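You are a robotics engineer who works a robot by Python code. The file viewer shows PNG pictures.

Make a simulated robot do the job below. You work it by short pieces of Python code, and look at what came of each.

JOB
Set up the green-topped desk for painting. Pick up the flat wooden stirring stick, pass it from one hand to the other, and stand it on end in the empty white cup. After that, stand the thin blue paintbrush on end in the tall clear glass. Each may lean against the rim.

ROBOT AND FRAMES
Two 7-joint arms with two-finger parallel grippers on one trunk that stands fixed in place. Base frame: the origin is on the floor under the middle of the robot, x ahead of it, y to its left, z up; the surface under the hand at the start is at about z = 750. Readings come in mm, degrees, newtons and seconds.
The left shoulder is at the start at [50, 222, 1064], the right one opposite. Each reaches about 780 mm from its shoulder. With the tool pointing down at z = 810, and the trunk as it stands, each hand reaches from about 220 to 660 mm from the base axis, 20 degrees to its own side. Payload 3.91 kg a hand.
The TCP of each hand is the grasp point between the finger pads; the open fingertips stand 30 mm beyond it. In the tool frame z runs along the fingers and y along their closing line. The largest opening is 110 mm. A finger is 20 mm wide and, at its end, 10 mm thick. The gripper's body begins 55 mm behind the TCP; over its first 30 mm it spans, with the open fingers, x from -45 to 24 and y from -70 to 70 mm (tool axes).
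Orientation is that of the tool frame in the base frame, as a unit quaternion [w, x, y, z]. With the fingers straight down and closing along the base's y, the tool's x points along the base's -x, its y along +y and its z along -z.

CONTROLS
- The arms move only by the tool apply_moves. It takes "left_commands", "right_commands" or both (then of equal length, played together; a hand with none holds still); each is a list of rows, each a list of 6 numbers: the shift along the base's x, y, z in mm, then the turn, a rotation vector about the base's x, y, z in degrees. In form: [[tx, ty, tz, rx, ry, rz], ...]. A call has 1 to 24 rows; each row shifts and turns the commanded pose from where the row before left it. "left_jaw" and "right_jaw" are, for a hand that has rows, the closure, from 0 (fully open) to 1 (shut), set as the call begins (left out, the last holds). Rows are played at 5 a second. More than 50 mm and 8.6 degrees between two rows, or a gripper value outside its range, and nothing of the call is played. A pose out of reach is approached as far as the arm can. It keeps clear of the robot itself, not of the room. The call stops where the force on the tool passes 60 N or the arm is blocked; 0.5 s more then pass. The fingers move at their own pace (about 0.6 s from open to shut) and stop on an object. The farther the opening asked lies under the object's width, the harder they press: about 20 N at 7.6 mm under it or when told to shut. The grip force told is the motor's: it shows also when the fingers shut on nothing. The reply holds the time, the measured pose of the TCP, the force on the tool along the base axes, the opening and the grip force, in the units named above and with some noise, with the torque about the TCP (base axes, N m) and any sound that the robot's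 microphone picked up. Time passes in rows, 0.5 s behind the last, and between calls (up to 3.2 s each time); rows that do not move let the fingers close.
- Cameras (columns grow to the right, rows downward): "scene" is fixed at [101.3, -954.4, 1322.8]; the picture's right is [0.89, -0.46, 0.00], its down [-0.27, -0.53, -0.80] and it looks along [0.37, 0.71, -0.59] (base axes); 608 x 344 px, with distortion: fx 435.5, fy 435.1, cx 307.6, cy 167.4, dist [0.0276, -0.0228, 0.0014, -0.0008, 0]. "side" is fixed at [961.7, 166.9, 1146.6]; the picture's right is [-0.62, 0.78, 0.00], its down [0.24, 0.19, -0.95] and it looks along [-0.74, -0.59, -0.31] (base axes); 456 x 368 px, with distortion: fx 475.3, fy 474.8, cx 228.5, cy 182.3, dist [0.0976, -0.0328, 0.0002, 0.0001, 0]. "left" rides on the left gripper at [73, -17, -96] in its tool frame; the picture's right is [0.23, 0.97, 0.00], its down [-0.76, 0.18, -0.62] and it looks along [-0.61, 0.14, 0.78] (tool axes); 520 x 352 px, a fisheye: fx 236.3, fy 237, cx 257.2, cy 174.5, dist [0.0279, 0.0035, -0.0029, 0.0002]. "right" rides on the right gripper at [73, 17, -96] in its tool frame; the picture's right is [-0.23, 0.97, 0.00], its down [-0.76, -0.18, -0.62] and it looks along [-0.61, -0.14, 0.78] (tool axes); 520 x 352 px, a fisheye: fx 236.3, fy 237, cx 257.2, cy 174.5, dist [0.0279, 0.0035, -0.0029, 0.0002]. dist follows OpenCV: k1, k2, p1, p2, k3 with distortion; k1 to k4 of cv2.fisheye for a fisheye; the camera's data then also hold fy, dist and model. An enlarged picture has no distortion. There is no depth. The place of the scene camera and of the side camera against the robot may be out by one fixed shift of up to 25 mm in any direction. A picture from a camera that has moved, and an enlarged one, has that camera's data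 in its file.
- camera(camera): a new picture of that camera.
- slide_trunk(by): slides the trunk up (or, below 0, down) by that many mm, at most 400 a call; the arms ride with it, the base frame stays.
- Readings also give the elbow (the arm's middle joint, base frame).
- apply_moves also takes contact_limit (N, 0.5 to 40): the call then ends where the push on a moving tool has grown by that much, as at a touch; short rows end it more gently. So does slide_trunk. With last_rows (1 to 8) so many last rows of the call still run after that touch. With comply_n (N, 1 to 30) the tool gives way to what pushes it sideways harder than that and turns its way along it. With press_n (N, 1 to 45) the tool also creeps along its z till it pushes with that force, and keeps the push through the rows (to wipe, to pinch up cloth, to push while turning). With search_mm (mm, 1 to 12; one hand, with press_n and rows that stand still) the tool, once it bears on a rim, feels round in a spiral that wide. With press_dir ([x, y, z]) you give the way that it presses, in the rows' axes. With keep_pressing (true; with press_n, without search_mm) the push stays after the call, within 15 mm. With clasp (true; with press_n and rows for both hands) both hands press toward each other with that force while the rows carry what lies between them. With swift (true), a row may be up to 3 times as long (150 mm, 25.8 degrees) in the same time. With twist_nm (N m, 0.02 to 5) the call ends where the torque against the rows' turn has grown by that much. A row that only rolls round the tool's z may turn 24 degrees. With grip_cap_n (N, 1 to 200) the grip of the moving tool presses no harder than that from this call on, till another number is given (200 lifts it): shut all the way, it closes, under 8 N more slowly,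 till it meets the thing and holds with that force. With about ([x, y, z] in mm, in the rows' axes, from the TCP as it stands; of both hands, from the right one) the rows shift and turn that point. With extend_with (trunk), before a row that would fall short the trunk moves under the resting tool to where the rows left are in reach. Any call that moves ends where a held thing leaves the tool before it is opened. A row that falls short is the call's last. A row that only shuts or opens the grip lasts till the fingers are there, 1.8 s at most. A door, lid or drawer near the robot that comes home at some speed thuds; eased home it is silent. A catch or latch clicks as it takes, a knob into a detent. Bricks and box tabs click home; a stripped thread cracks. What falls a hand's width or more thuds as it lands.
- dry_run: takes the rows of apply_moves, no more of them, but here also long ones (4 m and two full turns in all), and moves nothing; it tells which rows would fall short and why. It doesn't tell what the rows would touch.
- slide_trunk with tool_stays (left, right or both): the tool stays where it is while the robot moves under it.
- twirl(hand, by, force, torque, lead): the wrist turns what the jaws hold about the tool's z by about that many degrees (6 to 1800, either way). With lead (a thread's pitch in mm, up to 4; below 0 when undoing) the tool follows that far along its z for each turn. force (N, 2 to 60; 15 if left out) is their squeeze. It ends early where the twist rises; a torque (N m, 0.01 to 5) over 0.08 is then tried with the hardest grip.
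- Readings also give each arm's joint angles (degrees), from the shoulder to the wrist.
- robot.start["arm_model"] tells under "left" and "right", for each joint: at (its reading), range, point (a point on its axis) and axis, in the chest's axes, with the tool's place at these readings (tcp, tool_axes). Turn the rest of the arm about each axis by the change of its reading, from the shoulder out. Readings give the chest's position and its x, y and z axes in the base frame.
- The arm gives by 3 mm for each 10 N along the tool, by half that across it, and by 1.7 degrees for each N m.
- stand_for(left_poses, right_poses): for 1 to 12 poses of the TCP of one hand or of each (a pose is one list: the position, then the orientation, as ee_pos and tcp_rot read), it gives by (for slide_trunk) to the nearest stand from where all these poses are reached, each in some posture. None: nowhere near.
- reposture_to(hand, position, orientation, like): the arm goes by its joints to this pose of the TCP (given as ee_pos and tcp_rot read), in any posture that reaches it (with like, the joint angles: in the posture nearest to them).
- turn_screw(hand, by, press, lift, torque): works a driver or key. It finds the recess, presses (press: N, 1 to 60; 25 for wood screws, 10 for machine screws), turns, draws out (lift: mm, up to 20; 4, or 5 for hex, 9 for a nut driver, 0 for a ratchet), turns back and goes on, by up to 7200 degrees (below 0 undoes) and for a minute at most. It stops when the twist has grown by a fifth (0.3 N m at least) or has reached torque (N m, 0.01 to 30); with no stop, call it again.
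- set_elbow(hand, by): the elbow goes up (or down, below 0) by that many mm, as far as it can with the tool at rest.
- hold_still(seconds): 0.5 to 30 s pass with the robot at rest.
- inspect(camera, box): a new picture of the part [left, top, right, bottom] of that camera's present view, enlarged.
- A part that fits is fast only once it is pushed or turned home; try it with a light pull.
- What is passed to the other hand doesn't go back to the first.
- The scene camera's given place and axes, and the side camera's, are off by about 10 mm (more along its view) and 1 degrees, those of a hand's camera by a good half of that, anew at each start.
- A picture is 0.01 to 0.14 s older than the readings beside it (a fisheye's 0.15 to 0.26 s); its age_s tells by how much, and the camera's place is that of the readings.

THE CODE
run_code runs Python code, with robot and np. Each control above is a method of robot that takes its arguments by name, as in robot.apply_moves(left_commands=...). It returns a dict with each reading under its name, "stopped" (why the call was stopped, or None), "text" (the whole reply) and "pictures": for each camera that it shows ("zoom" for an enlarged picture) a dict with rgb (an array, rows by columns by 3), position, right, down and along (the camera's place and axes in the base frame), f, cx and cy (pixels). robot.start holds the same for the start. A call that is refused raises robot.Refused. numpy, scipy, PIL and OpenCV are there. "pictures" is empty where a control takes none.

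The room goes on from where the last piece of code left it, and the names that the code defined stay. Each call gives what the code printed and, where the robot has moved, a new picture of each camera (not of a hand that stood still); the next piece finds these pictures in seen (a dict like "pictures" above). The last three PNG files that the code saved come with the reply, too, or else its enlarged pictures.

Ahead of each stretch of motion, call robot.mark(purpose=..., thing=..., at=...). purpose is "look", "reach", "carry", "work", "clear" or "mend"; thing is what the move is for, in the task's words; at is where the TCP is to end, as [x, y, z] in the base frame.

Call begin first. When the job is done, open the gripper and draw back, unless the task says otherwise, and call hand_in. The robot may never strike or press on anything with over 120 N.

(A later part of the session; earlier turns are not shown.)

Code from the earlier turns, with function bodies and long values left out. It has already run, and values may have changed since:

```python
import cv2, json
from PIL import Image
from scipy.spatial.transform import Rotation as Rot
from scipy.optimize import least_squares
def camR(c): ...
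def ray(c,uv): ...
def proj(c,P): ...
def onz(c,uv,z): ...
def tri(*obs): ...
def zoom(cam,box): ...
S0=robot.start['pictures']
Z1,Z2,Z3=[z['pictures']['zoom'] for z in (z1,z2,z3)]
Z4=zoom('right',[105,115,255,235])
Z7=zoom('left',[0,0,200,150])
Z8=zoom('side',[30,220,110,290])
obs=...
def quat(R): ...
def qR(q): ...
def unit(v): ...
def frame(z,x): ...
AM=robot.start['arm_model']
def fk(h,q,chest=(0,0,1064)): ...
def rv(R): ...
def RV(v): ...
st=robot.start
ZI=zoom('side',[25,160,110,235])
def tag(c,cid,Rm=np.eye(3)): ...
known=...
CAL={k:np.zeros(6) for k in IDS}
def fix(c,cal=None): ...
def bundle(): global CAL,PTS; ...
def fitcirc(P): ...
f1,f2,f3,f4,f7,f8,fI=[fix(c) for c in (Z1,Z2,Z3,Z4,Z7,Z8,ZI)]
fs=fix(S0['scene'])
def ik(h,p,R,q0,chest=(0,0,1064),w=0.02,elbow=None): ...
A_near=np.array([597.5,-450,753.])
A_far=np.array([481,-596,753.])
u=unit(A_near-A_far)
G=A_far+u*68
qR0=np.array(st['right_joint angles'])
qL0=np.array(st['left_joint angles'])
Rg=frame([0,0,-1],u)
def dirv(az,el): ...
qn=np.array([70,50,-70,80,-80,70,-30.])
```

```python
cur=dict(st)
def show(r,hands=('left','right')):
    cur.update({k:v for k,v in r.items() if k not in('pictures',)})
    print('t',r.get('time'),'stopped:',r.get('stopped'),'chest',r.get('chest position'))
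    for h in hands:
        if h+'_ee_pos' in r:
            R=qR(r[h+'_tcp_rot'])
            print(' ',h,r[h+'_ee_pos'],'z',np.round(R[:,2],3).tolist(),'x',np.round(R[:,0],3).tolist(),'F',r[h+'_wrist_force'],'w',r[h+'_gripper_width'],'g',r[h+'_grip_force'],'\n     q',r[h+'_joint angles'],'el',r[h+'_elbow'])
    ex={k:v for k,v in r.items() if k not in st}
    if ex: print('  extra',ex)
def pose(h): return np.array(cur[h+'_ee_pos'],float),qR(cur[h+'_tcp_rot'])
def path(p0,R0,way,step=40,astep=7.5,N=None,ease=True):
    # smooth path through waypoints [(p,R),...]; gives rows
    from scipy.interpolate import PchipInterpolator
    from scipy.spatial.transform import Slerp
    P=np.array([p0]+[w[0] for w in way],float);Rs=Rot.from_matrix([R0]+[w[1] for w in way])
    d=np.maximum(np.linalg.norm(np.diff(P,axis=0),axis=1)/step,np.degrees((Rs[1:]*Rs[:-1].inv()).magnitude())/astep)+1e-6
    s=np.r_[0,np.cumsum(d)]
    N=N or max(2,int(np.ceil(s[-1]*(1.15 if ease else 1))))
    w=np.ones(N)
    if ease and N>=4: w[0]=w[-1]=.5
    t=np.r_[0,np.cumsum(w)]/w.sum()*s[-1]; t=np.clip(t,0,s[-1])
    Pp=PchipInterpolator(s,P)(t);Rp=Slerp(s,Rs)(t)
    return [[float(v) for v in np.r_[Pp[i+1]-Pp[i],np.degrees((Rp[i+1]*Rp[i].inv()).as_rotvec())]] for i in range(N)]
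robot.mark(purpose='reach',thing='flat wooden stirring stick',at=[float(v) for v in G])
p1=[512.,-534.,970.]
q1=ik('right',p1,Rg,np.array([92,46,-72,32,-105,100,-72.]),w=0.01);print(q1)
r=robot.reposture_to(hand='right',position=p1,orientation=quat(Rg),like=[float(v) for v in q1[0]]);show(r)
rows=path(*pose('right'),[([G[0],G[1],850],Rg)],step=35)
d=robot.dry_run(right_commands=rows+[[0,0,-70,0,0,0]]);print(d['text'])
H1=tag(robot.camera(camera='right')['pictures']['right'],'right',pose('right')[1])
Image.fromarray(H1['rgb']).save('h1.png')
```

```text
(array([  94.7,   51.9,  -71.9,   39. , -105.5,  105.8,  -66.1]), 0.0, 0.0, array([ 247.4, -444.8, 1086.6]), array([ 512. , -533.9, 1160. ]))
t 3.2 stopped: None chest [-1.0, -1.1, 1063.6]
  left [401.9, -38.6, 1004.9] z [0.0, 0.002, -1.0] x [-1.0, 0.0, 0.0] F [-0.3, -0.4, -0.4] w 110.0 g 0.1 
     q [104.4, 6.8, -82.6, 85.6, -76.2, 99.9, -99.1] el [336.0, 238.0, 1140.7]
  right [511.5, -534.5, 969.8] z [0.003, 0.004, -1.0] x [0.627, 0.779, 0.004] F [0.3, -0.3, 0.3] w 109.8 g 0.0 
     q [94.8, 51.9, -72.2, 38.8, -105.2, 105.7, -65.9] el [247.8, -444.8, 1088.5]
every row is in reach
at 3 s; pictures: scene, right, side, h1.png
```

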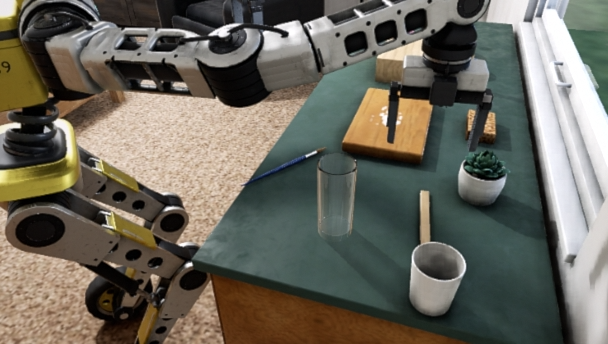

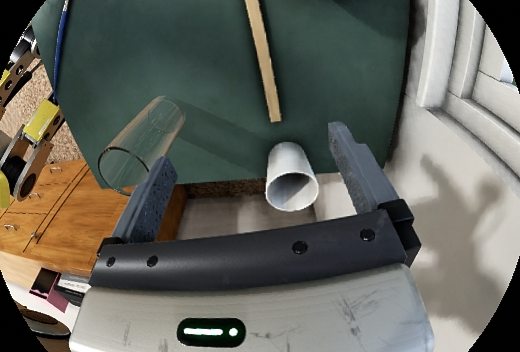

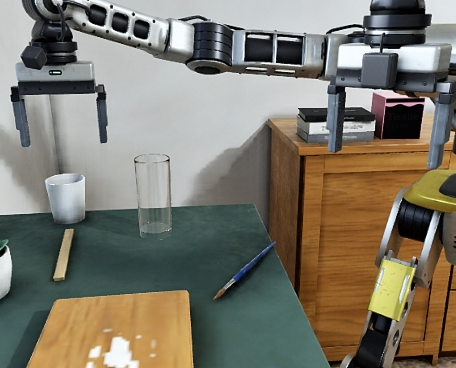

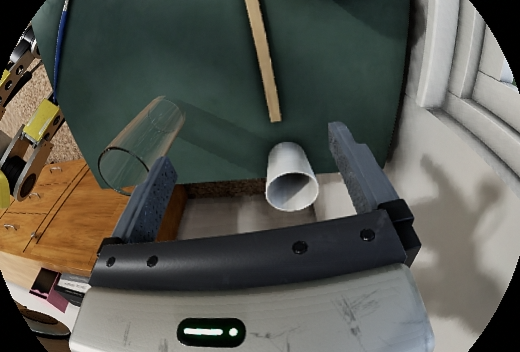

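```python
def zm(cam,box):
    return tag(zoom(cam,box),cam,pose(cam)[1] if cam in('left','right') else np.eye(3))
Y1=zm('right',[235,95,335,215])
Y2=zm('scene',[370,70,500,160])
Y3=zm('side',[0,70,120,165])
p,R=pose('right')
print('hand',proj(fix(Y1),[PTS['stick_far'],PTS['cup_top']]))
tips=[p+R@[a,b,30] for a in(10,-10) for b in(-55,55)]
print(proj(fix(Y2),tips),proj(fix(Y3),tips))
```

```text
hand [[192.5 123.3]
 [264.1 417.8]]
[[156.7 256.1]
 [436.4 282.7]
 [154.3 282.2]
 [440.7 310.2]] [[372.  281.4]
 [100.5 293.5]
 [373.5 271.3]
 [108.4 282.9]]
at 3 s; pictures: 058_zoom.png, 059_zoom.png, 060_zoom.png
```

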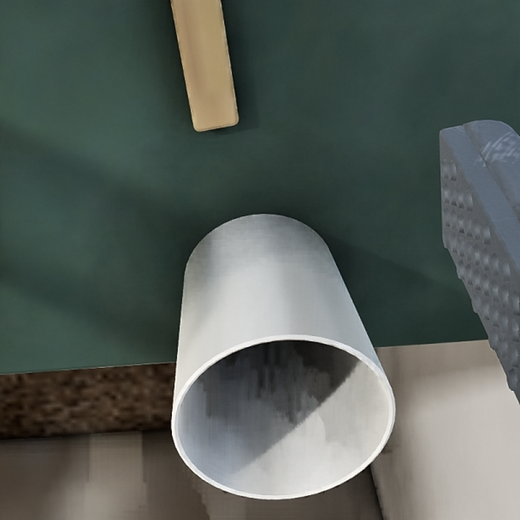

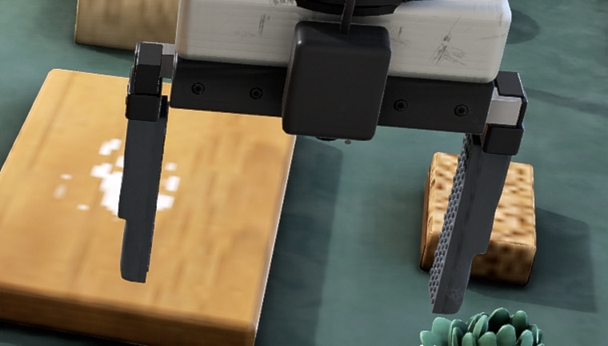

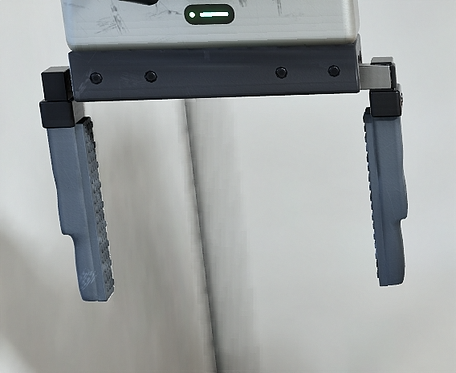

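```python
Y4=zm('right',[90,85,200,200])
obs['stick_far'].append((Y1,(216.5,128)))
obs['cup_top'].append((Y1,(283.5,414)))
known+=[(Y2,(145,283),tips[2]),(Y2,(433,312),tips[3]),(Y2,(429,284),tips[1]),(Y3,(379,287),tips[0]),(Y3,(107,301),tips[1]),(Y3,(114,290),tips[3])]
bundle()
print(proj(fix(Y4),[PTS['glass_top'],PTS['glass_in'],PTS['corner']]))
```

```text
brush_tip [ 501.2 -224.4  756.4] [0.6, 0.6, 0.2, 0.8]
brush_end [ 280.2 -262.9  751.9] [0.1, 0.8, 1.2, 0.4]
brush_fer [ 442.4 -234.3  756.6] [0.8, 1.6, 0.7, 0.2]
stick_near [ 599.8 -453.6  754.6] [0.8, 0.8, 0.6, 0.7]
stick_far [ 483.2 -602.3  756. ] [0.9, 0.3, 0.6]
glass_top [ 388.7 -461.9  897.9] [0.7, 1.9, 1.8]
cup_top [ 444.6 -659.4  833.9] [0.6, 0.9, 1.2]
spotA [ 656.9 -258.7  777.5] [0.2, 0.1, 0.2]
spotB [ 642.4 -219.6  777.7] [0.2, 0.0, 0.3]
spotC [ 654.9 -181.9  777.3] [0.1, 0.0, 0.1]
corner [ 140.1 -412.9  749.1] [0.4, 0.5, 0.8]
glass_in [ 387.2 -463.8  762.5] [0.5, 1.0, 1.3]
 known side 1.1; known side 1.2; known side 1.1; known side 0.8; known side 1.0; known side 0.7; known scene 0.7; known scene 0.6; known scene 0.7; known side 0.6; known side 0.4; known side 0.7; known right 0.6; known right 0.6; known right 0.2; known right 0.2;
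scene [-9.12, -2.67, -16.01, 0.81, 0.32, 0.87]
side [-9.11, -0.44, -14.99, 0.01, -0.38, 0.16]
right [9.77, 8.65, -5.45, 0.2, -0.25, -0.59]
left [0.26, 0.22, 0.48, 0.57, -0.38, 0.1]
[[198.9 400.9]
 [372.1 195.4]
 [101.6 464.4]]
at 3 s; pictures: 061_zoom.png
```

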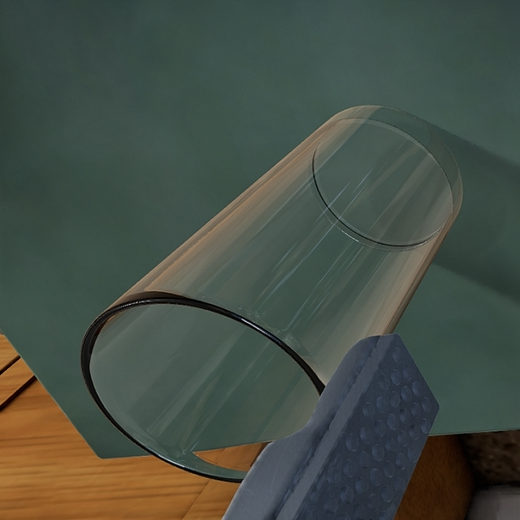

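```python
obs['glass_top'].append((Y4,(208,387)));obs['glass_in'].append((Y4,(383,182)));obs['corner'].append((Y4,(101,458)))
bundle()
Y5=zm('right',[220,0,310,130])
im=Y5['rgb'].astype(int); m=(im[...,0]>im[...,1]+8)&(im[...,0]>110)
nl,lab,stt,_=cv2.connectedComponentsWithStats(m.astype(np.uint8)); k=1+np.argmax(stt[1:,4]); m=lab==k
fy=fix(Y5); L=[];Rr=[]
for v in range(10,m.shape[0],20):
    xs=np.where(m[v])[0]
    if len(xs)>25: L.append(onz(fy,(xs[0]-.5,v),754));Rr.append(onz(fy,(xs[-1]+.5,v),754))
L=np.array(L[:-1]);Rr=np.array(Rr[:-1]);M=(L+Rr)/2
c0=M.mean(0);dv=np.linalg.svd(M-c0)[2][0];dv*=np.sign(dv[0])
print(c0,np.degrees(np.arctan2(dv[1],dv[0])),'width',np.abs(np.cross(L-Rr,dv)[:,2]).mean())
dd=PTS['stick_near']-PTS['stick_far'];print(np.linalg.norm(dd),np.degrees(np.arctan2(dd[1],dd[0])),np.cross(PTS['stick_far']-c0,dv)[2],np.cross(PTS['stick_near']-c0,dv)[2])
```

```text
brush_tip [ 501.7 -224.   756.8] [0.5, 0.5, 0.1, 0.9]
brush_end [ 280.8 -263.3  751.7] [0.3, 0.8, 1.3, 0.6]
brush_fer [ 442.9 -234.1  756.8] [0.8, 1.6, 0.6, 0.1]
stick_near [ 600.6 -453.   755.4] [0.5, 0.7, 0.0, 0.9]
stick_far [ 483.7 -602.4  756.3] [0.7, 0.7, 0.6]
glass_top [ 390.3 -461.9  896.9] [0.6, 2.9, 1.0, 1.8]
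cup_top [ 445.2 -659.7  834.2] [0.5, 0.5, 0.8]
spotA [ 657.3 -257.7  778.2] [0.2, 0.1, 0.1]
spotB [ 642.8 -218.6  778.4] [0.3, 0.1, 0.2]
spotC [ 655.2 -180.9  778. ] [0.1, 0.2, 0.2]
corner [ 141.3 -413.4  748.7] [0.2, 0.6, 1.5, 0.8]
glass_in [ 389.  -464.2  761.9] [1.1, 1.1, 1.1, 4.1]
 known side 1.5; known side 1.7; known side 1.3; known side 0.7; known side 1.0; known side 0.8; known scene 0.3; known scene 0.9; known scene 0.9; known side 0.4; known side 0.8; known side 1.1; known right 1.1; known right 0.7; known right 0.3; known right 0.2;
scene [-7.54, -3.97, -19.08, 0.94, 0.16, 1.04]
side [-10.75, 0.77, -14.4, -0.02, -0.49, 0.3]
right [10.19, 8.48, -5.54, 0.32, -0.36, -0.84]
left [-0.06, 0.56, 0.09, 0.59, -0.4, 0.07]
[ 546.9 -525.4  754. ] 50.56620043306557 width 15.763679874398273
189.70254806687072 51.946906353588396 0.0653365419818499 -4.505590189769819
at 3 s; pictures: 062_zoom.png
```

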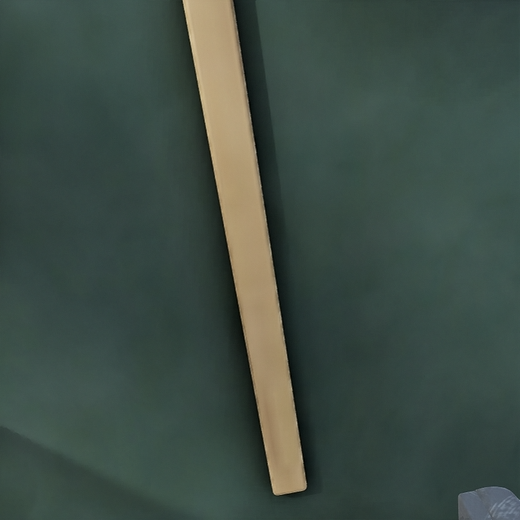

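```python
u=dirv(51.2,0);n=np.array([u[1],-u[0],0])
G=PTS['stick_far']+u*68;G[2]=780
def Rtilt(t): return frame(n*np.sin(np.radians(t))+np.array([0,0,-1])*np.cos(np.radians(t)),u)
for t in (0,1,1.5,2,3):
    rows=path(*pose('right'),[([G[0],G[1],860],Rtilt(t)),(G-[0,0,2],Rtilt(t))],step=35)
    print(t,robot.dry_run(right_commands=rows)['text'],ik('right',G,Rtilt(t),np.array(cur['right_joint angles']),chest=np.array(cur['chest position'])+[1,0,0],w=.003)[0])
print(G)
```

```text
0 every row is in reach [  75.3   42.3  -70.6   18.1 -102.3   82.6  -76.5]
1 every row is in reach [  74.2   44.9  -70.8   23.7 -102.    82.1  -73.6]
1.5 every row is in reach [  73.8   45.9  -70.9   25.8 -101.9   81.7  -72.5]
2 every row is in reach [  73.5   46.9  -71.    27.7 -101.8   81.3  -71.4]
3 every row is in reach [  72.8   48.4  -71.2   31.1 -101.8   80.5  -69.6]
[ 526.3 -549.4  780. ]
at 3 s; pictures: scene, side
```

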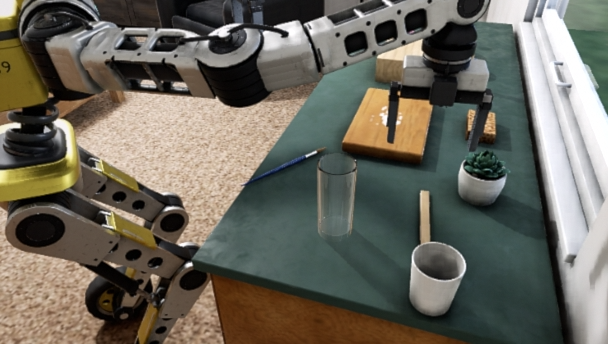

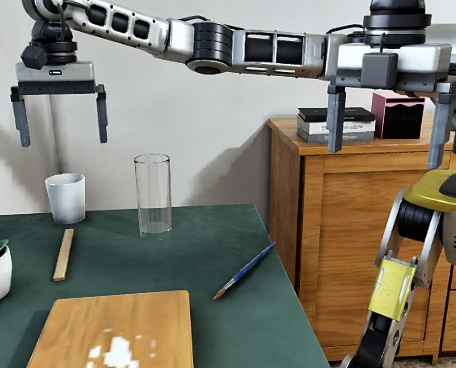

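```python
Rg=Rtilt(0.6)
robot.mark(purpose='reach',thing='flat wooden stirring stick',at=[float(v) for v in G])
rows=path(*pose('right'),[([G[0],G[1],860],Rg),([G[0],G[1],798],Rg)],step=35)
r=robot.apply_moves(right_commands=rows,right_jaw=0.66);show(r,['right'])
Y6=zm('right',[170,0,330,190])
p,R=pose('right')
print(proj(fix(Y6),[[G[0],G[1],755],PTS['stick_far']]))
Y7=zm('side',[20,190,150,300])
```

```text
t 4.9 stopped: None chest [-1.0, -1.1, 1063.6]
  right [528.4, -548.9, 798.7] z [0.006, -0.008, -1.0] x [0.623, 0.782, -0.003] F [0.2, 0.1, -0.4] w 38.0 g 0.2 
     q [76.7, 45.1, -72.0, 23.7, -101.9, 84.4, -73.8] el [271.6, -421.5, 1019.4]
  extra {"right joints allow a turn about the tool's z of": [240.0, -100.0]}
[[254.5 409.7]
 [295.4 555.6]]
at 5 s; pictures: scene, right, side, 070_zoom.png, 071_zoom.png
```

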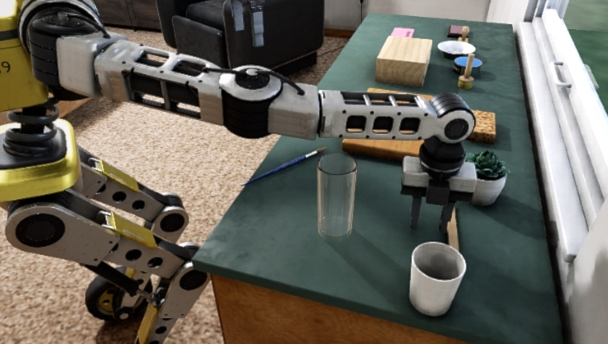

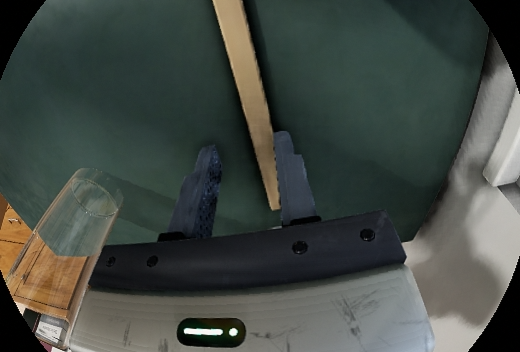

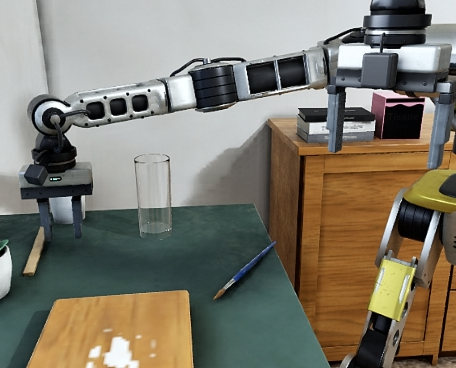

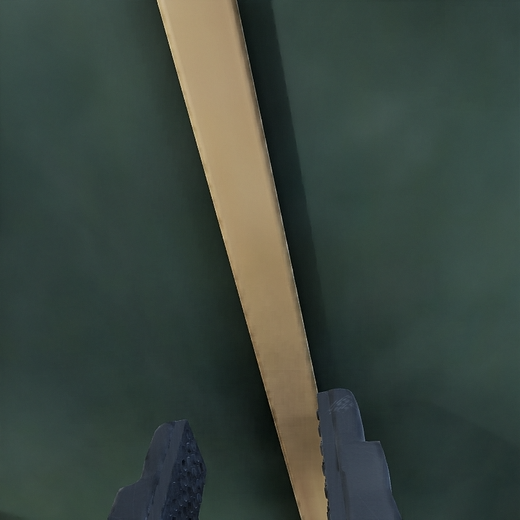

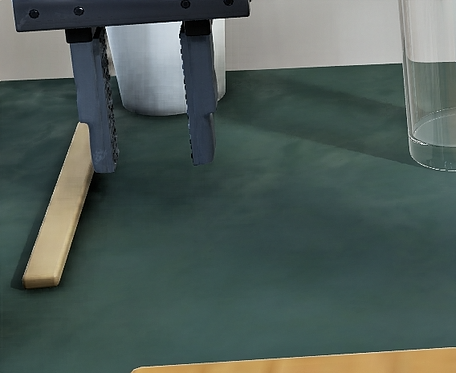

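```python
r=robot.camera(camera='right');print(r['text'])
H2=tag(r['pictures']['right'],'right',pose('right')[1]);Image.fromarray(H2['rgb']).save('h2.png')
Y8=zm('side',[0,190,130,300]);Image.fromarray(Y8['rgb']).save('y8.png')
Y9=zm('scene',[390,170,510,270]);Image.fromarray(Y9['rgb']).save('y9.png')
```

```text
taken
at 5 s; pictures: h2.png, y8.png, y9.png
```

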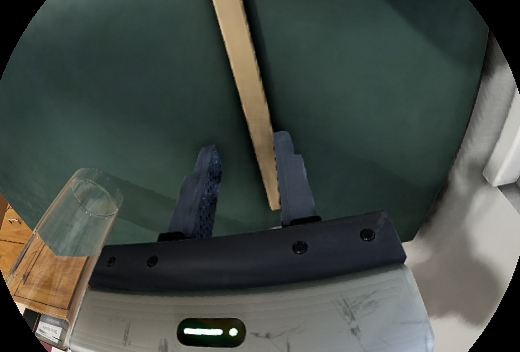

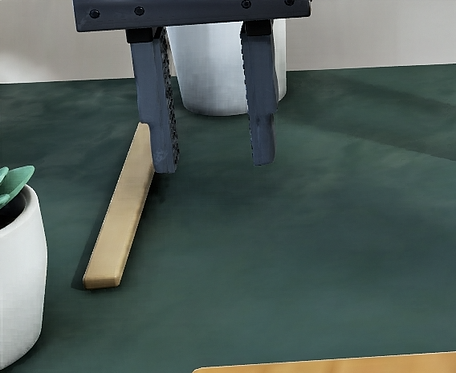

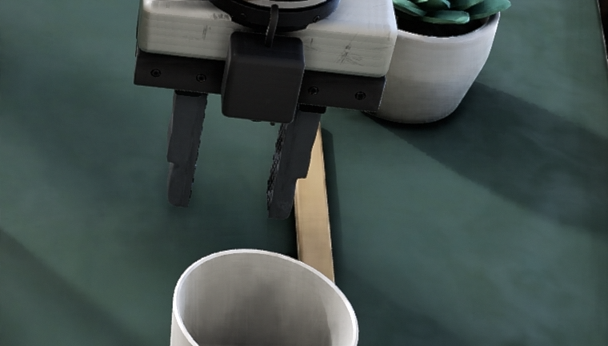

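```python
r=robot.hold_still(seconds=0.5);show(r,['right'])
H2=tag(robot.camera(camera='right')['pictures']['right'],'right',pose('right')[1]);Image.fromarray(H2['rgb']).save('h2.png')
Y8=zm('side',[0,205,100,290]);Image.fromarray(Y8['rgb']).save('y8.png')
Y9=zm('scene',[390,170,510,270]);Image.fromarray(Y9['rgb']).save('y9.png')
```

```text
t 5.5 stopped: None chest [-1.0, -1.1, 1063.6]
  right [528.2, -549.1, 798.9] z [0.005, -0.011, -1.0] x [0.623, 0.782, -0.005] F [0.3, 0.3, -0.3] w 38.0 g 0.2 
     q [76.7, 45.2, -72.0, 23.8, -102.0, 84.4, -73.8] el [271.6, -421.5, 1019.4]
  extra {'left_mean force': [0.25, 0.0, -0.44], 'right_mean force': [-0.3, 0.12, 0.29]}
at 5 s; pictures: scene, side, h2.png, y8.png, y9.png
```

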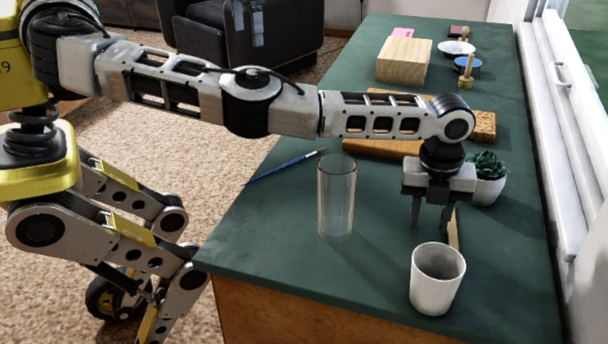

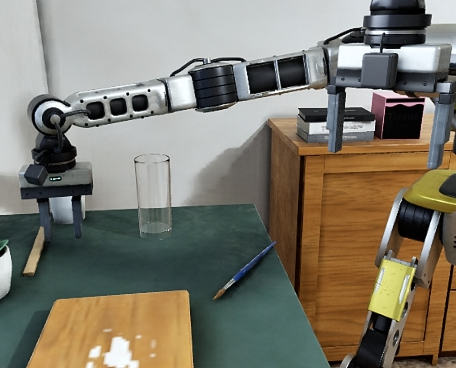

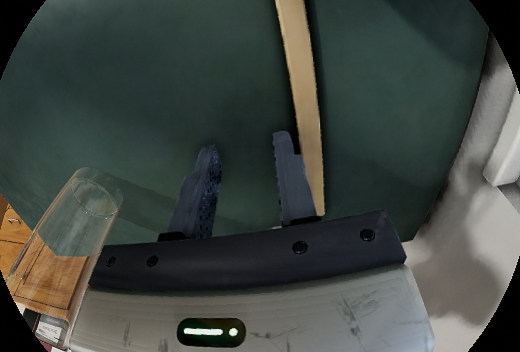

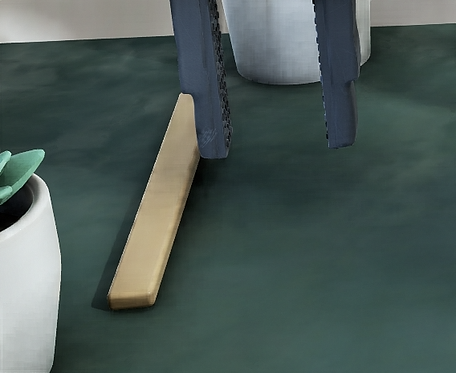

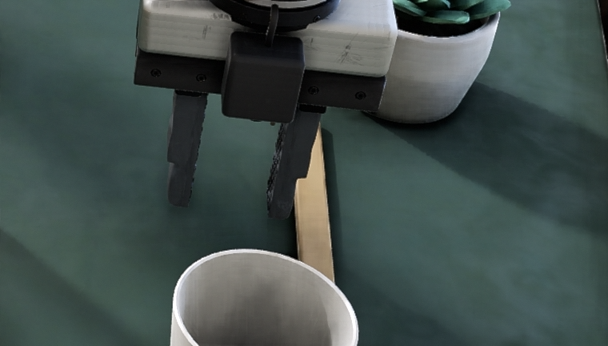

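```python
def stickline(c,z=754,minw=25,vmax=None):
    im=c['rgb'].astype(int); m=(im[...,0]>im[...,1]+8)&(im[...,0]>80)
    nl,lab,stt,_=cv2.connectedComponentsWithStats(m.astype(np.uint8)); m=lab==1+np.argmax(stt[1:,4])
    fy=fix(c); L=[];Rr=[]
    for v in range(10,vmax or m.shape[0],15):
        xs=np.where(m[v])[0]
        if len(xs)>minw: L.append(onz(fy,(xs[0]-.5,v),z));Rr.append(onz(fy,(xs[-1]+.5,v),z))
    L=np.array(L[:-1]);Rr=np.array(Rr[:-1]);M=(L+Rr)/2
    c0=M.mean(0);dv=np.linalg.svd(M-c0)[2][0];dv*=np.sign(dv[0])
    print('line',c0,np.degrees(np.arctan2(dv[1],dv[0])),'width',np.abs(np.cross(L-Rr,dv)[:,2]).mean())
    return c0,dv
Y10=zm('right',[230,0,380,150]); c0,dv=stickline(Y10,753,vmax=480)
near=np.mean([onz(fix(Y8),p,756) for p in [(109,295),(154,292)]],0); print('near',near,np.cross(near-c0,dv)[2])
print('far corner side',onz(fix(Y8),(181,93.5),756),'scene edges',[onz(fix(Y9),p,756) for p in [(298.5,258),(334,280),(321,130)]])
far=near-190*dv;print('far',far)
sh=np.array([49,-223.3,0]);nn=np.array([dv[1],-dv[0],0]);print('perp',(c0-sh)@nn,'foot from far',(sh-far)@dv)
print('pot',fitcirc([onz(fix(Y9),p,750) for p in [(367,114),(385,121),(410,124),(435,120),(452,110)]]))
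```

```text
line [ 594.8 -537.3  753. ] 51.376381954434535 width 15.793968289283816
near [ 619.9 -505.4  756. ] -0.3202473376155801
far corner side [ 509.5 -656.5  756. ] scene edges [array([ 542.3, -588.2,  756. ]), array([ 547.7, -607.5,  756. ]), array([ 618.8, -518.7,  756. ])]
far [ 501.3 -653.8  756. ]
perp 622.4062828841489 foot from far 54.03399198491572
pot (array([ 688.5, -502.4]), 34.3)
at 5 s; pictures: 081_zoom.png
```

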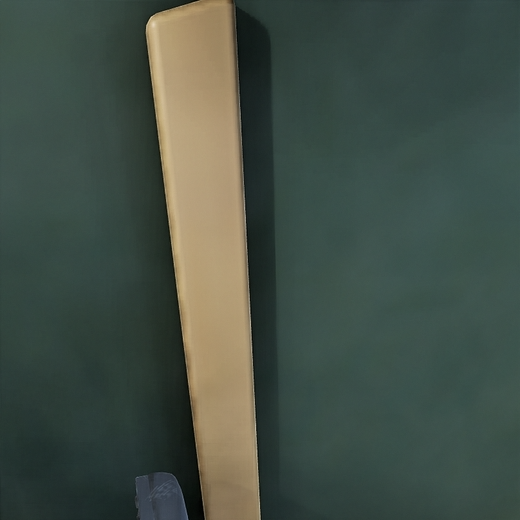

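```python
u=unit([dv[0],dv[1],0]);n=np.array([u[1],-u[0],0])
near_h=np.mean([onz(fix(Y10),p,756) for p in [(148,15),(231,-6)]],0);print('near by hand cam',near_h)
near=(near+near_h)/2
C=near-95*u;C[2]=750;print('centre',C)
W=32
def edgepose(E,t):
    R=Rtilt(t);return np.array(E,float)-R@[0,-(W/2+10),30],R
E0=C+n*13
for t in (22,23,24,25):
    way=[edgepose(E0-n*8+[0,0,20],t-2),edgepose(E0+[0,0,10],t),edgepose(E0+[0,0,-1],t)]
    print(t,robot.dry_run(right_commands=path(*pose('right'),way,step=25,astep=6))['text'],ik('right',*way[-1],np.array(cur['right_joint angles']),chest=np.array(cur['chest position'])+[1,0,0],w=.003))
p,R=edgepose(E0,24);print('tcp',p,'camera',p+R@(np.array([73,17,-96])+CAL['right'][:3]))
Y11=zm('scene',[440,135,530,215])
print(proj(fix(Y11),[[688.5,-502.4,z] for z in (750,800,820,840,860)]))
```

```text
near by hand cam [ 619.5 -505.9  756. ]
centre [ 560.4 -579.9  750. ]
22 every row is in reach (array([  75.4,   40.8,  -72.5,   14.4, -105.2,   59.8,  -77.1]), 0.0, 0.0, array([ 281.6, -403.5, 1009.7]), array([ 525. , -551.5,  962.7]))
23 every row is in reach (array([  73.9,   44.4,  -72.5,   21.9, -106.7,   59.6,  -72.6]), 0.0, 0.0, array([ 269. , -417.8, 1006.8]), array([ 522.1, -549.2,  961.6]))
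24 every row is in reach (array([  72.9,   46.5,  -72.5,   26.6, -107.9,   59. ,  -69.6]), 0.0, 0.0, array([ 260.7, -426.3, 1005.1]), array([ 519.2, -546.9,  960.5]))
25 every row is in reach (array([  72. ,   48.3,  -72.5,   30.3, -108.9,   58.4,  -67.2]), 0.0, 0.0, array([ 253.9, -432.8, 1003.9]), array([ 516.3, -544.6,  959.3]))
tcp [ 579.6 -595.2  788. ] camera [ 617.4 -519.   891.1]
[[265.  257.2]
 [289.1 170.1]
 [299.3 133.6]
 [309.7  96. ]
 [320.4  57.3]]
at 5 s; pictures: scene, side, 086_zoom.png
```

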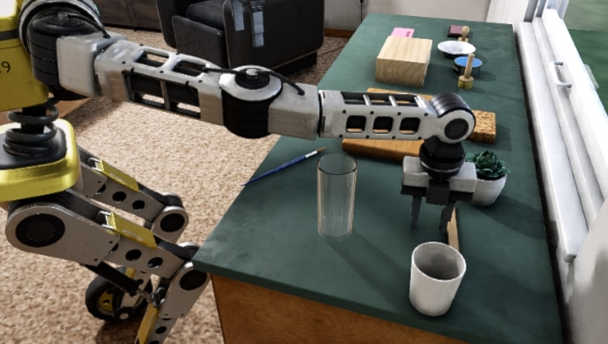

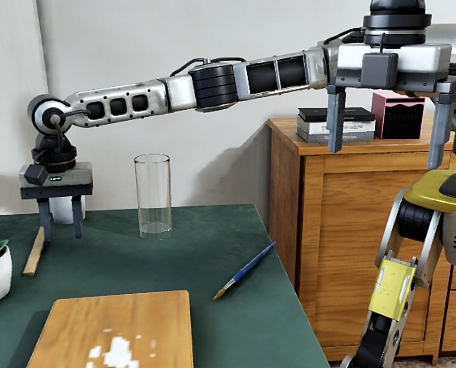

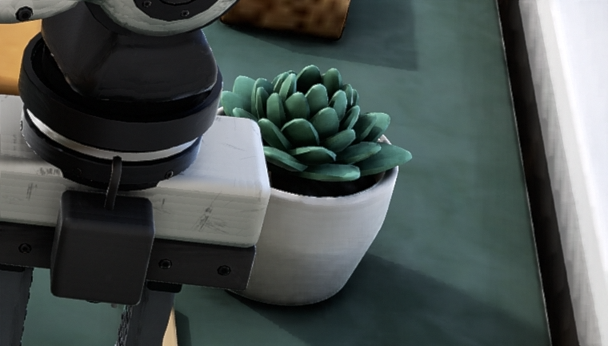

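```python
fl=lambda v:[float(x) for x in v]
t=23.5
robot.mark(purpose='reach',thing='flat wooden stirring stick',at=fl(edgepose(E0,t)[0]))
way=[edgepose(E0-n*8+[0,0,20],t-2),edgepose(E0+[0,0,9],t)]
r=robot.apply_moves(right_commands=path(*pose('right'),way,step=25,astep=6),right_jaw=1-W/110);show(r,['right'])
p,R=pose('right');print('edge',p+R@[0,-(cur['right_gripper_width']/2+10),30]-E0)
Y12=zm('side',[0,205,80,280])
```

```text
t 6.9 stopped: None chest [-1.0, -1.0, 1063.6]
  right [576.4, -595.4, 796.2] z [0.312, -0.245, -0.918] x [0.623, 0.782, 0.002] F [-0.7, 0.3, 0.4] w 31.9 g 0.1 
     q [73.9, 47.3, -72.7, 27.5, -107.6, 60.6, -69.7] el [260.0, -426.2, 1011.5]
  extra {"right joints allow a turn about the tool's z of": [240.0, -100.0]}
edge [-3.4  0.1  8.4]
at 7 s; pictures: scene, right, side, 089_zoom.png
```

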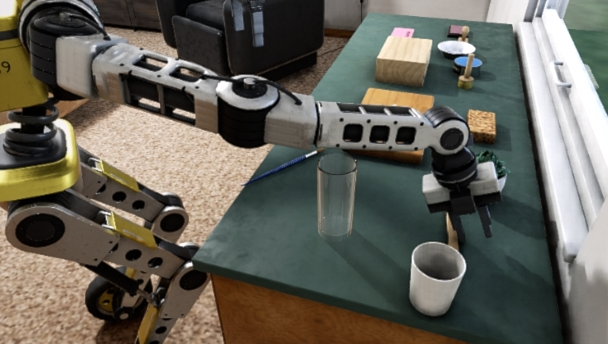

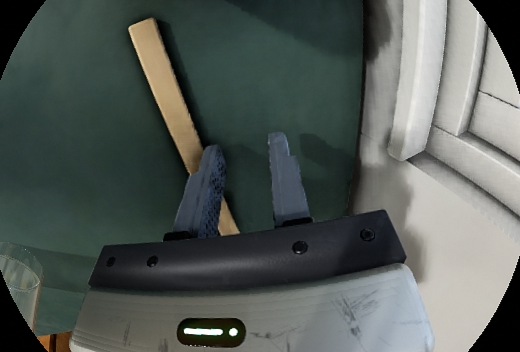

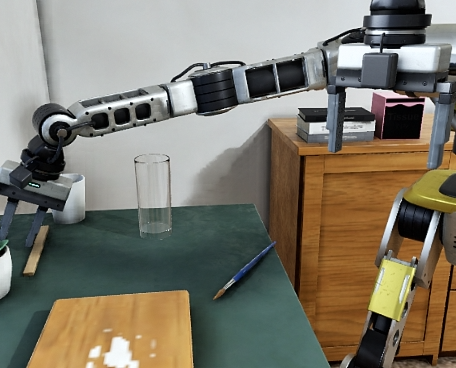

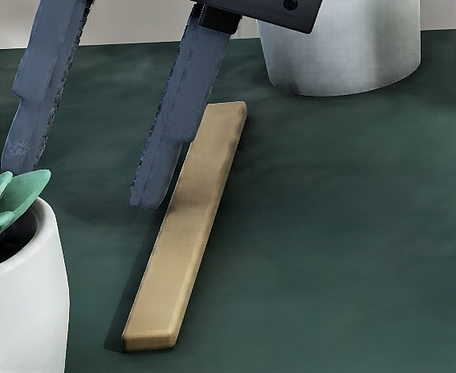

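```python
r=robot.apply_moves(right_commands=[[2.2,0,-4,0,0,0],[0.8,0,-2.5,0,0,0],[0,0,-1.5,0,0,0],[0,0,-1.2,0,0,0],[0,0,-1.2,0,0,0],[0,0,-1.2,0,0,0],[0,0,-1.2,0,0,0]],contact_limit=2.5);show(r,['right'])
p,R=pose('right');print('edge',p+R@[0,-(cur['right_gripper_width']/2+10),30]-E0)
Y12=zm('side',[0,205,80,280])
```

```text
t 8.6 stopped: stopped in row 6 (right hand): the force on the tool changed by as much as was asked; the commanded pose now lies on the row's line, as far along as the tool got chest [-1.0, -1.1, 1063.5]
  right [580.9, -596.1, 789.0] z [0.309, -0.245, -0.919] x [0.623, 0.782, 0.001] F [-0.5, 0.0, -0.4] w 31.9 g 0.0 
     q [74.0, 44.2, -72.3, 21.6, -106.8, 59.3, -72.8] el [272.8, -416.5, 1006.6]
  extra {"right joints allow a turn about the tool's z of": [240.0, -100.0], 'stopped in row 6 (right hand)': "the force on the tool changed by as much as was asked; the commanded pose now lies on the row's line, as far along as the tool got"}
edge [ 1.  -0.6  1.2]
at 9 s; pictures: scene, right, side, 092_zoom.png
```

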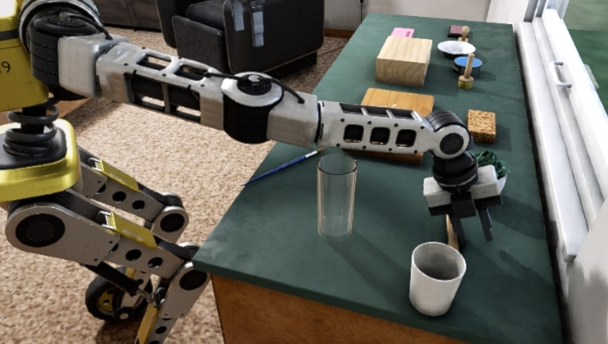

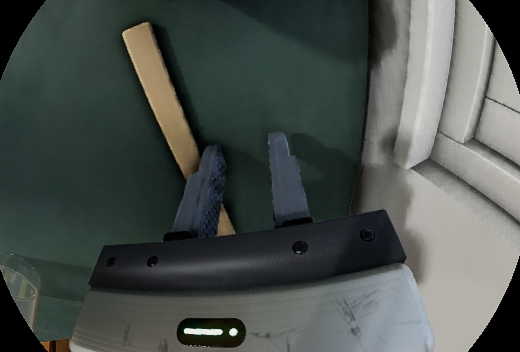

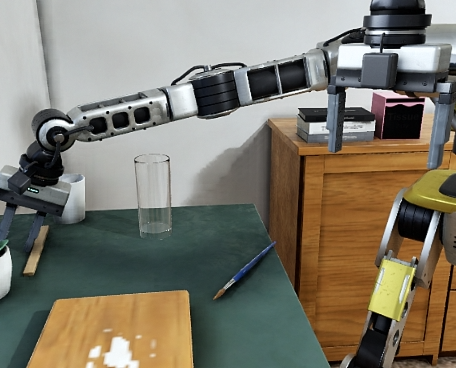

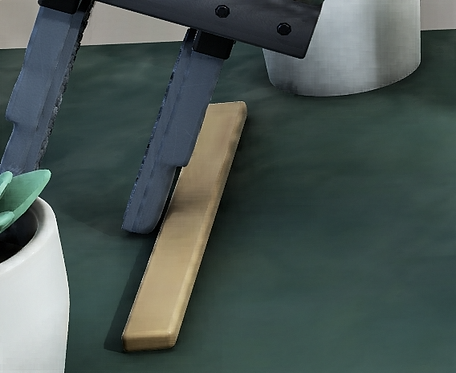

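```python
p,R=pose('right');Ea=p+R@[0,-(W/2+10),30];Eb=Ea-n*61+u*8
way=[edgepose(Ea+(Eb-Ea)*s,23.3+(11-23.3)*s) for s in np.linspace(0,1,5)[1:]]
robot.mark(purpose='work',thing='flat wooden stirring stick',at=fl(way[-1][0]))
r=robot.apply_moves(right_commands=path(p,R,way,N=8));show(r,['right'])
p,R=pose('right');print('edge',p+R@[0,-(cur['right_gripper_width']/2+10),30],Eb)
Y12=zm('side',[30,205,120,290])
Y13=zm('right',[110,0,260,150])
```

```text
t 10.4 stopped: None chest [-1.1, -1.1, 1063.6]
  right [545.1, -555.2, 783.7] z [0.154, -0.127, -0.98] x [0.627, 0.779, -0.003] F [0.0, -0.2, 0.4] w 31.8 g 0.1 
     q [72.4, 50.8, -72.9, 37.4, -104.4, 72.8, -64.9] el [242.7, -442.2, 1006.2]
  extra {"right joints allow a turn about the tool's z of": [240.0, -100.0]}
edge [ 529.9 -543.1  749.1] [ 528.8 -544.2  751.2]
at 10 s; pictures: scene, right, side, 095_zoom.png, 096_zoom.png
```

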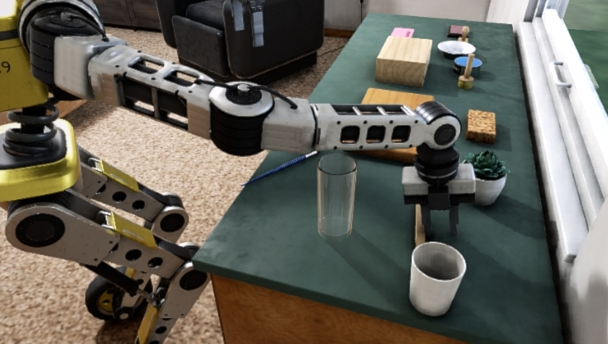

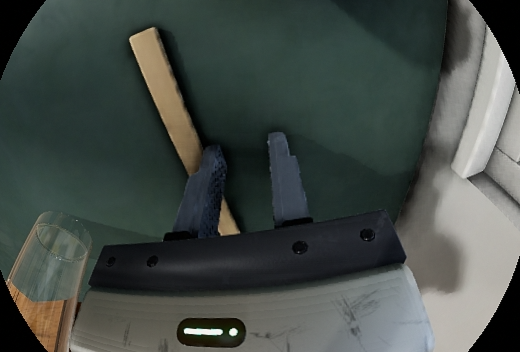

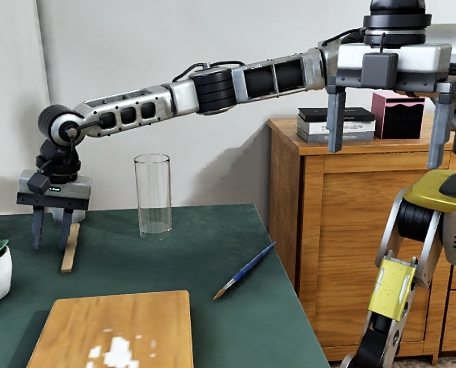

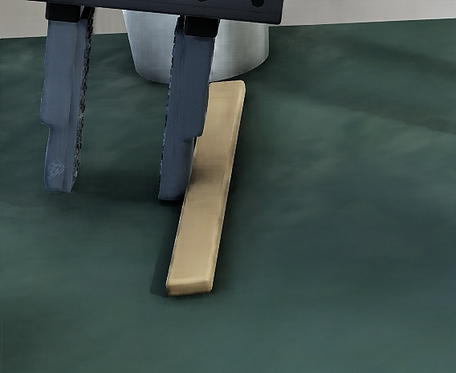

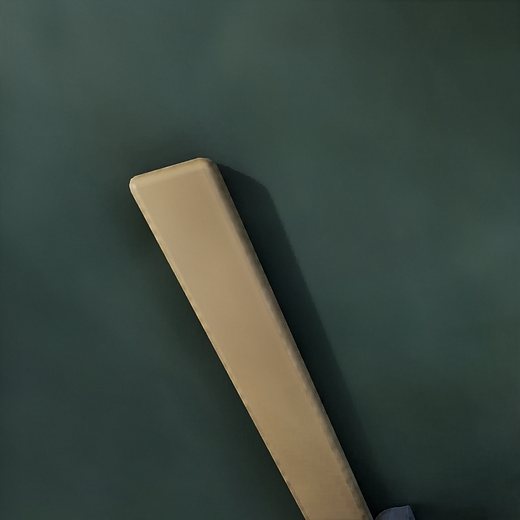

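```python
fy=fix(Y13)
e1=[onz(fy,p,753) for p in [(131,191),(305,519)]];e2=[onz(fy,p,753) for p in [(215,165),(372,515)]]
dv=unit((e1[0]+e2[0])/2-(e1[1]+e2[1])/2);c0=np.mean(e1+e2,0)
near=np.mean([onz(fy,p,755) for p in [(129,179),(210,156)]],0)
ns=np.mean([onz(fix(Y12),p,756) for p in [(167,282),(212,280)]],0)
print(np.degrees(np.arctan2(dv[1],dv[0])),c0,near,ns,np.cross(ns-c0,dv)[2],np.cross(near-c0,dv)[2])
u=unit([dv[0],dv[1],0]);n=np.array([u[1],-u[0],0])
G=c0+u*((near-c0)@u-110);G[2]=780
p,R=pose('right');Ea=p+R@[0,-(W/2+10),30]
print('G',G,'edge to centre line',(Ea-G)@n,'perp',(G-sh)@n)
assert 5<(Ea-G)@n<14
Rg=Rtilt(0)
robot.mark(purpose='reach',thing='flat wooden stirring stick',at=fl(G))
way=[edgepose(Ea+n*1.5+[0,0,15],8),(G+n*8+[0,0,19],Rtilt(1)),(G+[0,0,9],Rg)]
rows=path(p,R,way[:1],N=2)+path(*way[0],way[1:],N=4,ease=False)
r=robot.apply_moves(right_commands=rows);show(r,['right'])
Y14=zm('right',[170,0,330,190]);c0,dv=stickline(Y14,753,vmax=400)
p,R=pose('right');print('offset along n',(c0-(p+R@[0,0,30]))@np.array([dv[1],-dv[0],0]))
Y12=zm('side',[30,205,120,290])
```

```text
51.98319970220783 [ 555.5 -498.3  753. ] [ 580.3 -467.8  755. ] [ 578.7 -467.3  756. ] -0.7517611943610234 0.7812787877545411
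G [ 511.9 -554.   780. ] edge to centre line 7.415567186390716 perp 568.3485195991185
t 12.0 stopped: None chest [-1.1, -1.1, 1063.6]
  right [512.7, -554.7, 788.8] z [0.002, 0.001, -1.0] x [0.613, 0.79, 0.002] F [0.0, -0.5, -0.4] w 31.8 g 0.0 
     q [74.0, 49.5, -71.9, 30.1, -100.0, 83.9, -72.8] el [248.7, -435.6, 1013.4]
  extra {"right joints allow a turn about the tool's z of": [240.0, -100.0]}
line [ 548.3 -501.8  753. ] 51.63068915714869 width 15.325292467281093
offset along n -4.930423535233378
at 12 s; pictures: scene, right, side, 099_zoom.png, 100_zoom.png
```

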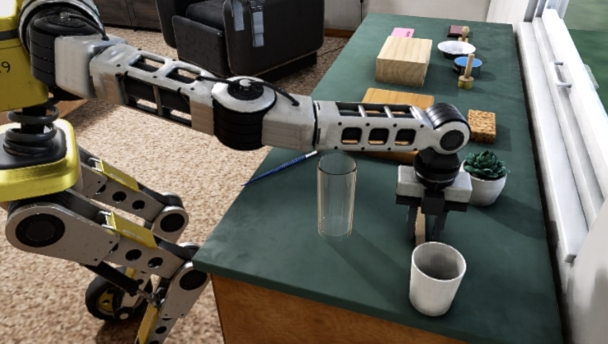

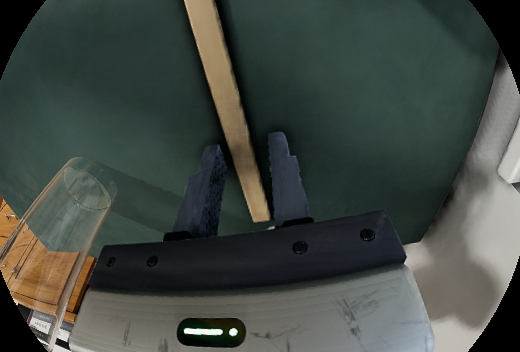

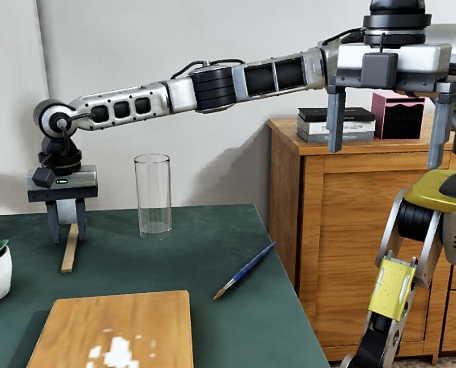

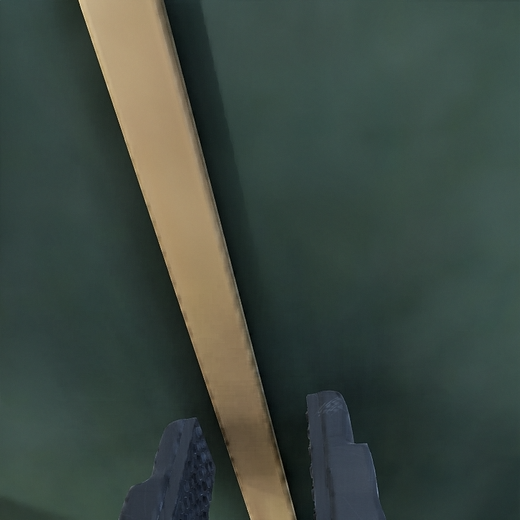

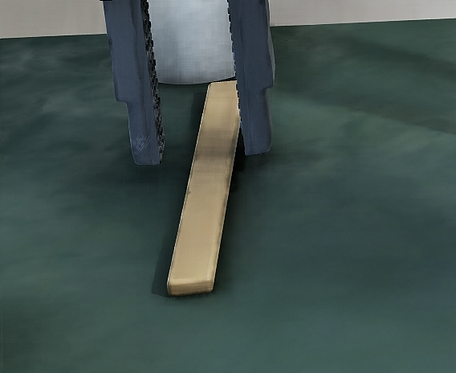

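```python
s=-n*4
r=robot.apply_moves(right_commands=[fl([s[0]*.7,s[1]*.7,-3.5,0,0,0]),fl([s[0]*.3,s[1]*.3,-3,0,0,0]),[0,0,-1.5,0,0,0],[0,0,-1,0,0,0],[0,0,-1,0,0,0],[0,0,-1,0,0,0]],contact_limit=2.5);show(r,['right'])
dz=0.4 if cur['right_wrist_force'][2]>1.2 else 0
r=robot.apply_moves(right_commands=[[0,0,dz,0,0,0],[0,0,0,0,0,0]],right_jaw=1,grip_cap_n=12);show(r,['right'])
Y14=zm('right',[190,90,310,210])
Y12=zm('side',[30,205,120,290])
```

```text
t 13.9 stopped: stopped in row 6 (right hand): the force on the tool changed by as much as was asked; the commanded pose now lies on the row's line, as far along as the tool got chest [-1.0, -1.1, 1063.5]
  right [508.4, -551.6, 780.0] z [0.002, 0.001, -1.0] x [0.614, 0.789, 0.002] F [0.3, 0.3, 1.1] w 31.9 g 0.3 
     q [72.3, 50.9, -71.7, 33.0, -99.5, 83.0, -71.2] el [246.0, -441.5, 1006.5]
  extra {"right joints allow a turn about the tool's z of": [240.0, -100.0], 'stopped in row 6 (right hand)': "the force on the tool changed by as much as was asked; the commanded pose now lies on the row's line, as far along as the tool got"}
t 15.3 stopped: None chest [-1.0, -1.1, 1063.5]
  right [508.4, -551.3, 780.3] z [0.002, 0.001, -1.0] x [0.614, 0.789, 0.002] F [0.0, -0.8, 0.7] w 15.0 g 11.5 
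     q [72.3, 50.9, -71.7, 33.2, -99.5, 83.0, -71.1] el [246.0, -441.5, 1006.5]
  extra {'left_mean force': [0.12, 0.06, -0.04], 'right_mean force': [0.14, 0.04, 0.47], "right joints allow a turn about the tool's z of": [240.0, -100.0]}
at 15 s; pictures: scene, right, side, 104_zoom.png, 105_zoom.png
```

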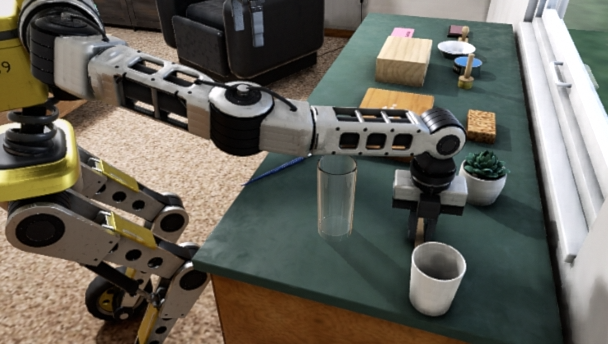

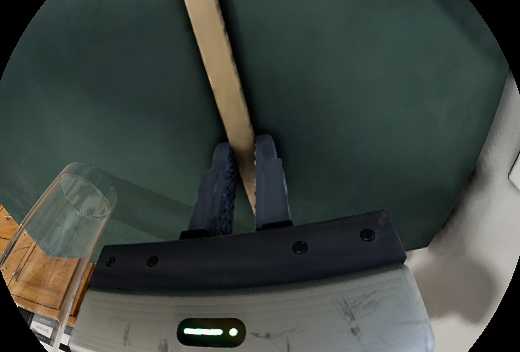

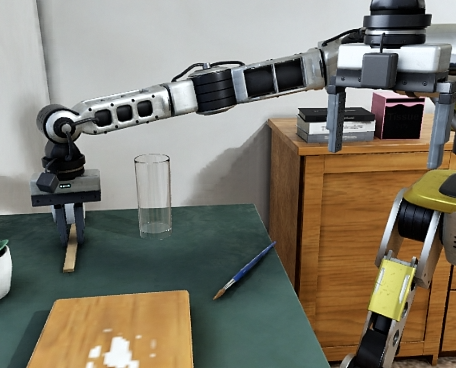

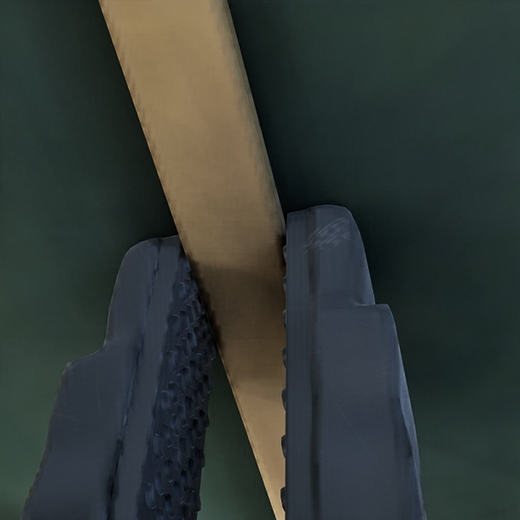

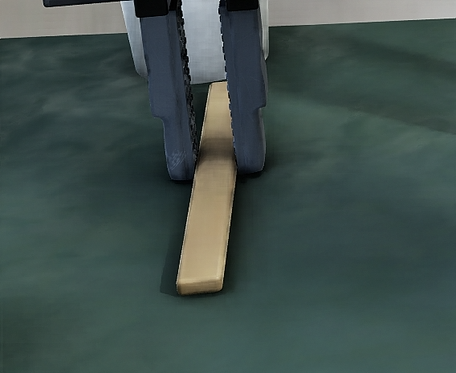

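```python
a=dirv(90,40)
RRh=frame(dirv(90,-50),a);RLh=frame(-a,[-1,0,0])
Lpre=np.array([410,-50,1005.]);Send=Lpre-a*58;PRh=Send-a*110-27*RRh[:,2]
p,R=pose('right')
wayR=[(p+[0,0,60]+u*8,R),([508,-440,935],frame(dirv(62,-82),dirv(62,8))),(PRh,RRh)]
rowsR=path(p,R,wayR,step=36,astep=6);N=len(rowsR)
rowsL=[[0]*6]*2+path(*pose('left'),[(Lpre,RLh)],N=N-2)
d=robot.dry_run(right_commands=rowsR,left_commands=rowsL);print(N,PRh,d['text'],np.linalg.norm(np.array(rowsR)[:,:3],axis=1))
if d['text'].startswith('every row'):
    robot.mark(purpose='carry',thing='flat wooden stirring stick',at=fl(PRh))
    r=robot.apply_moves(right_commands=rowsR,left_commands=rowsL,left_jaw=1-34/110);show(r)
    Y15=zm('side',[200,60,420,230]);Y16=zm('left',[170,70,350,230])
```

```text
15 [ 410.  -196.1  917.7] every row is in reach [18.  33.3 30.1 36.7 38.9 35.  28.4 28.4 29.9 31.6 33.4 35.2 37.  38.7 20. ]
t 18.9 stopped: None chest [-1.0, -1.1, 1063.3]
  left [408.1, -49.0, 1005.6] z [0.003, -0.767, -0.642] x [-1.0, -0.003, -0.001] F [0.0, -0.1, -0.2] w 34.1 g 0.0 
     q [80.8, 29.3, -66.6, 105.7, -79.4, 61.8, -106.8] el [315.7, 352.3, 1028.4]
  right [409.8, -196.7, 918.8] z [0.0, 0.642, -0.767] x [0.004, 0.767, 0.642] F [1.0, -0.1, 0.0] w 15.0 g 12.0 
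     q [64.8, 65.6, -59.2, 109.0, -66.4, 74.5, -51.3] el [181.6, -484.3, 1014.3]
  extra {"left joints allow a turn about the tool's z of": [60.0, -360.0], "right joints allow a turn about the tool's z of": [230.0, -120.0]}
at 19 s; pictures: scene, right, left, side, 109_zoom.png, 110_zoom.png
```

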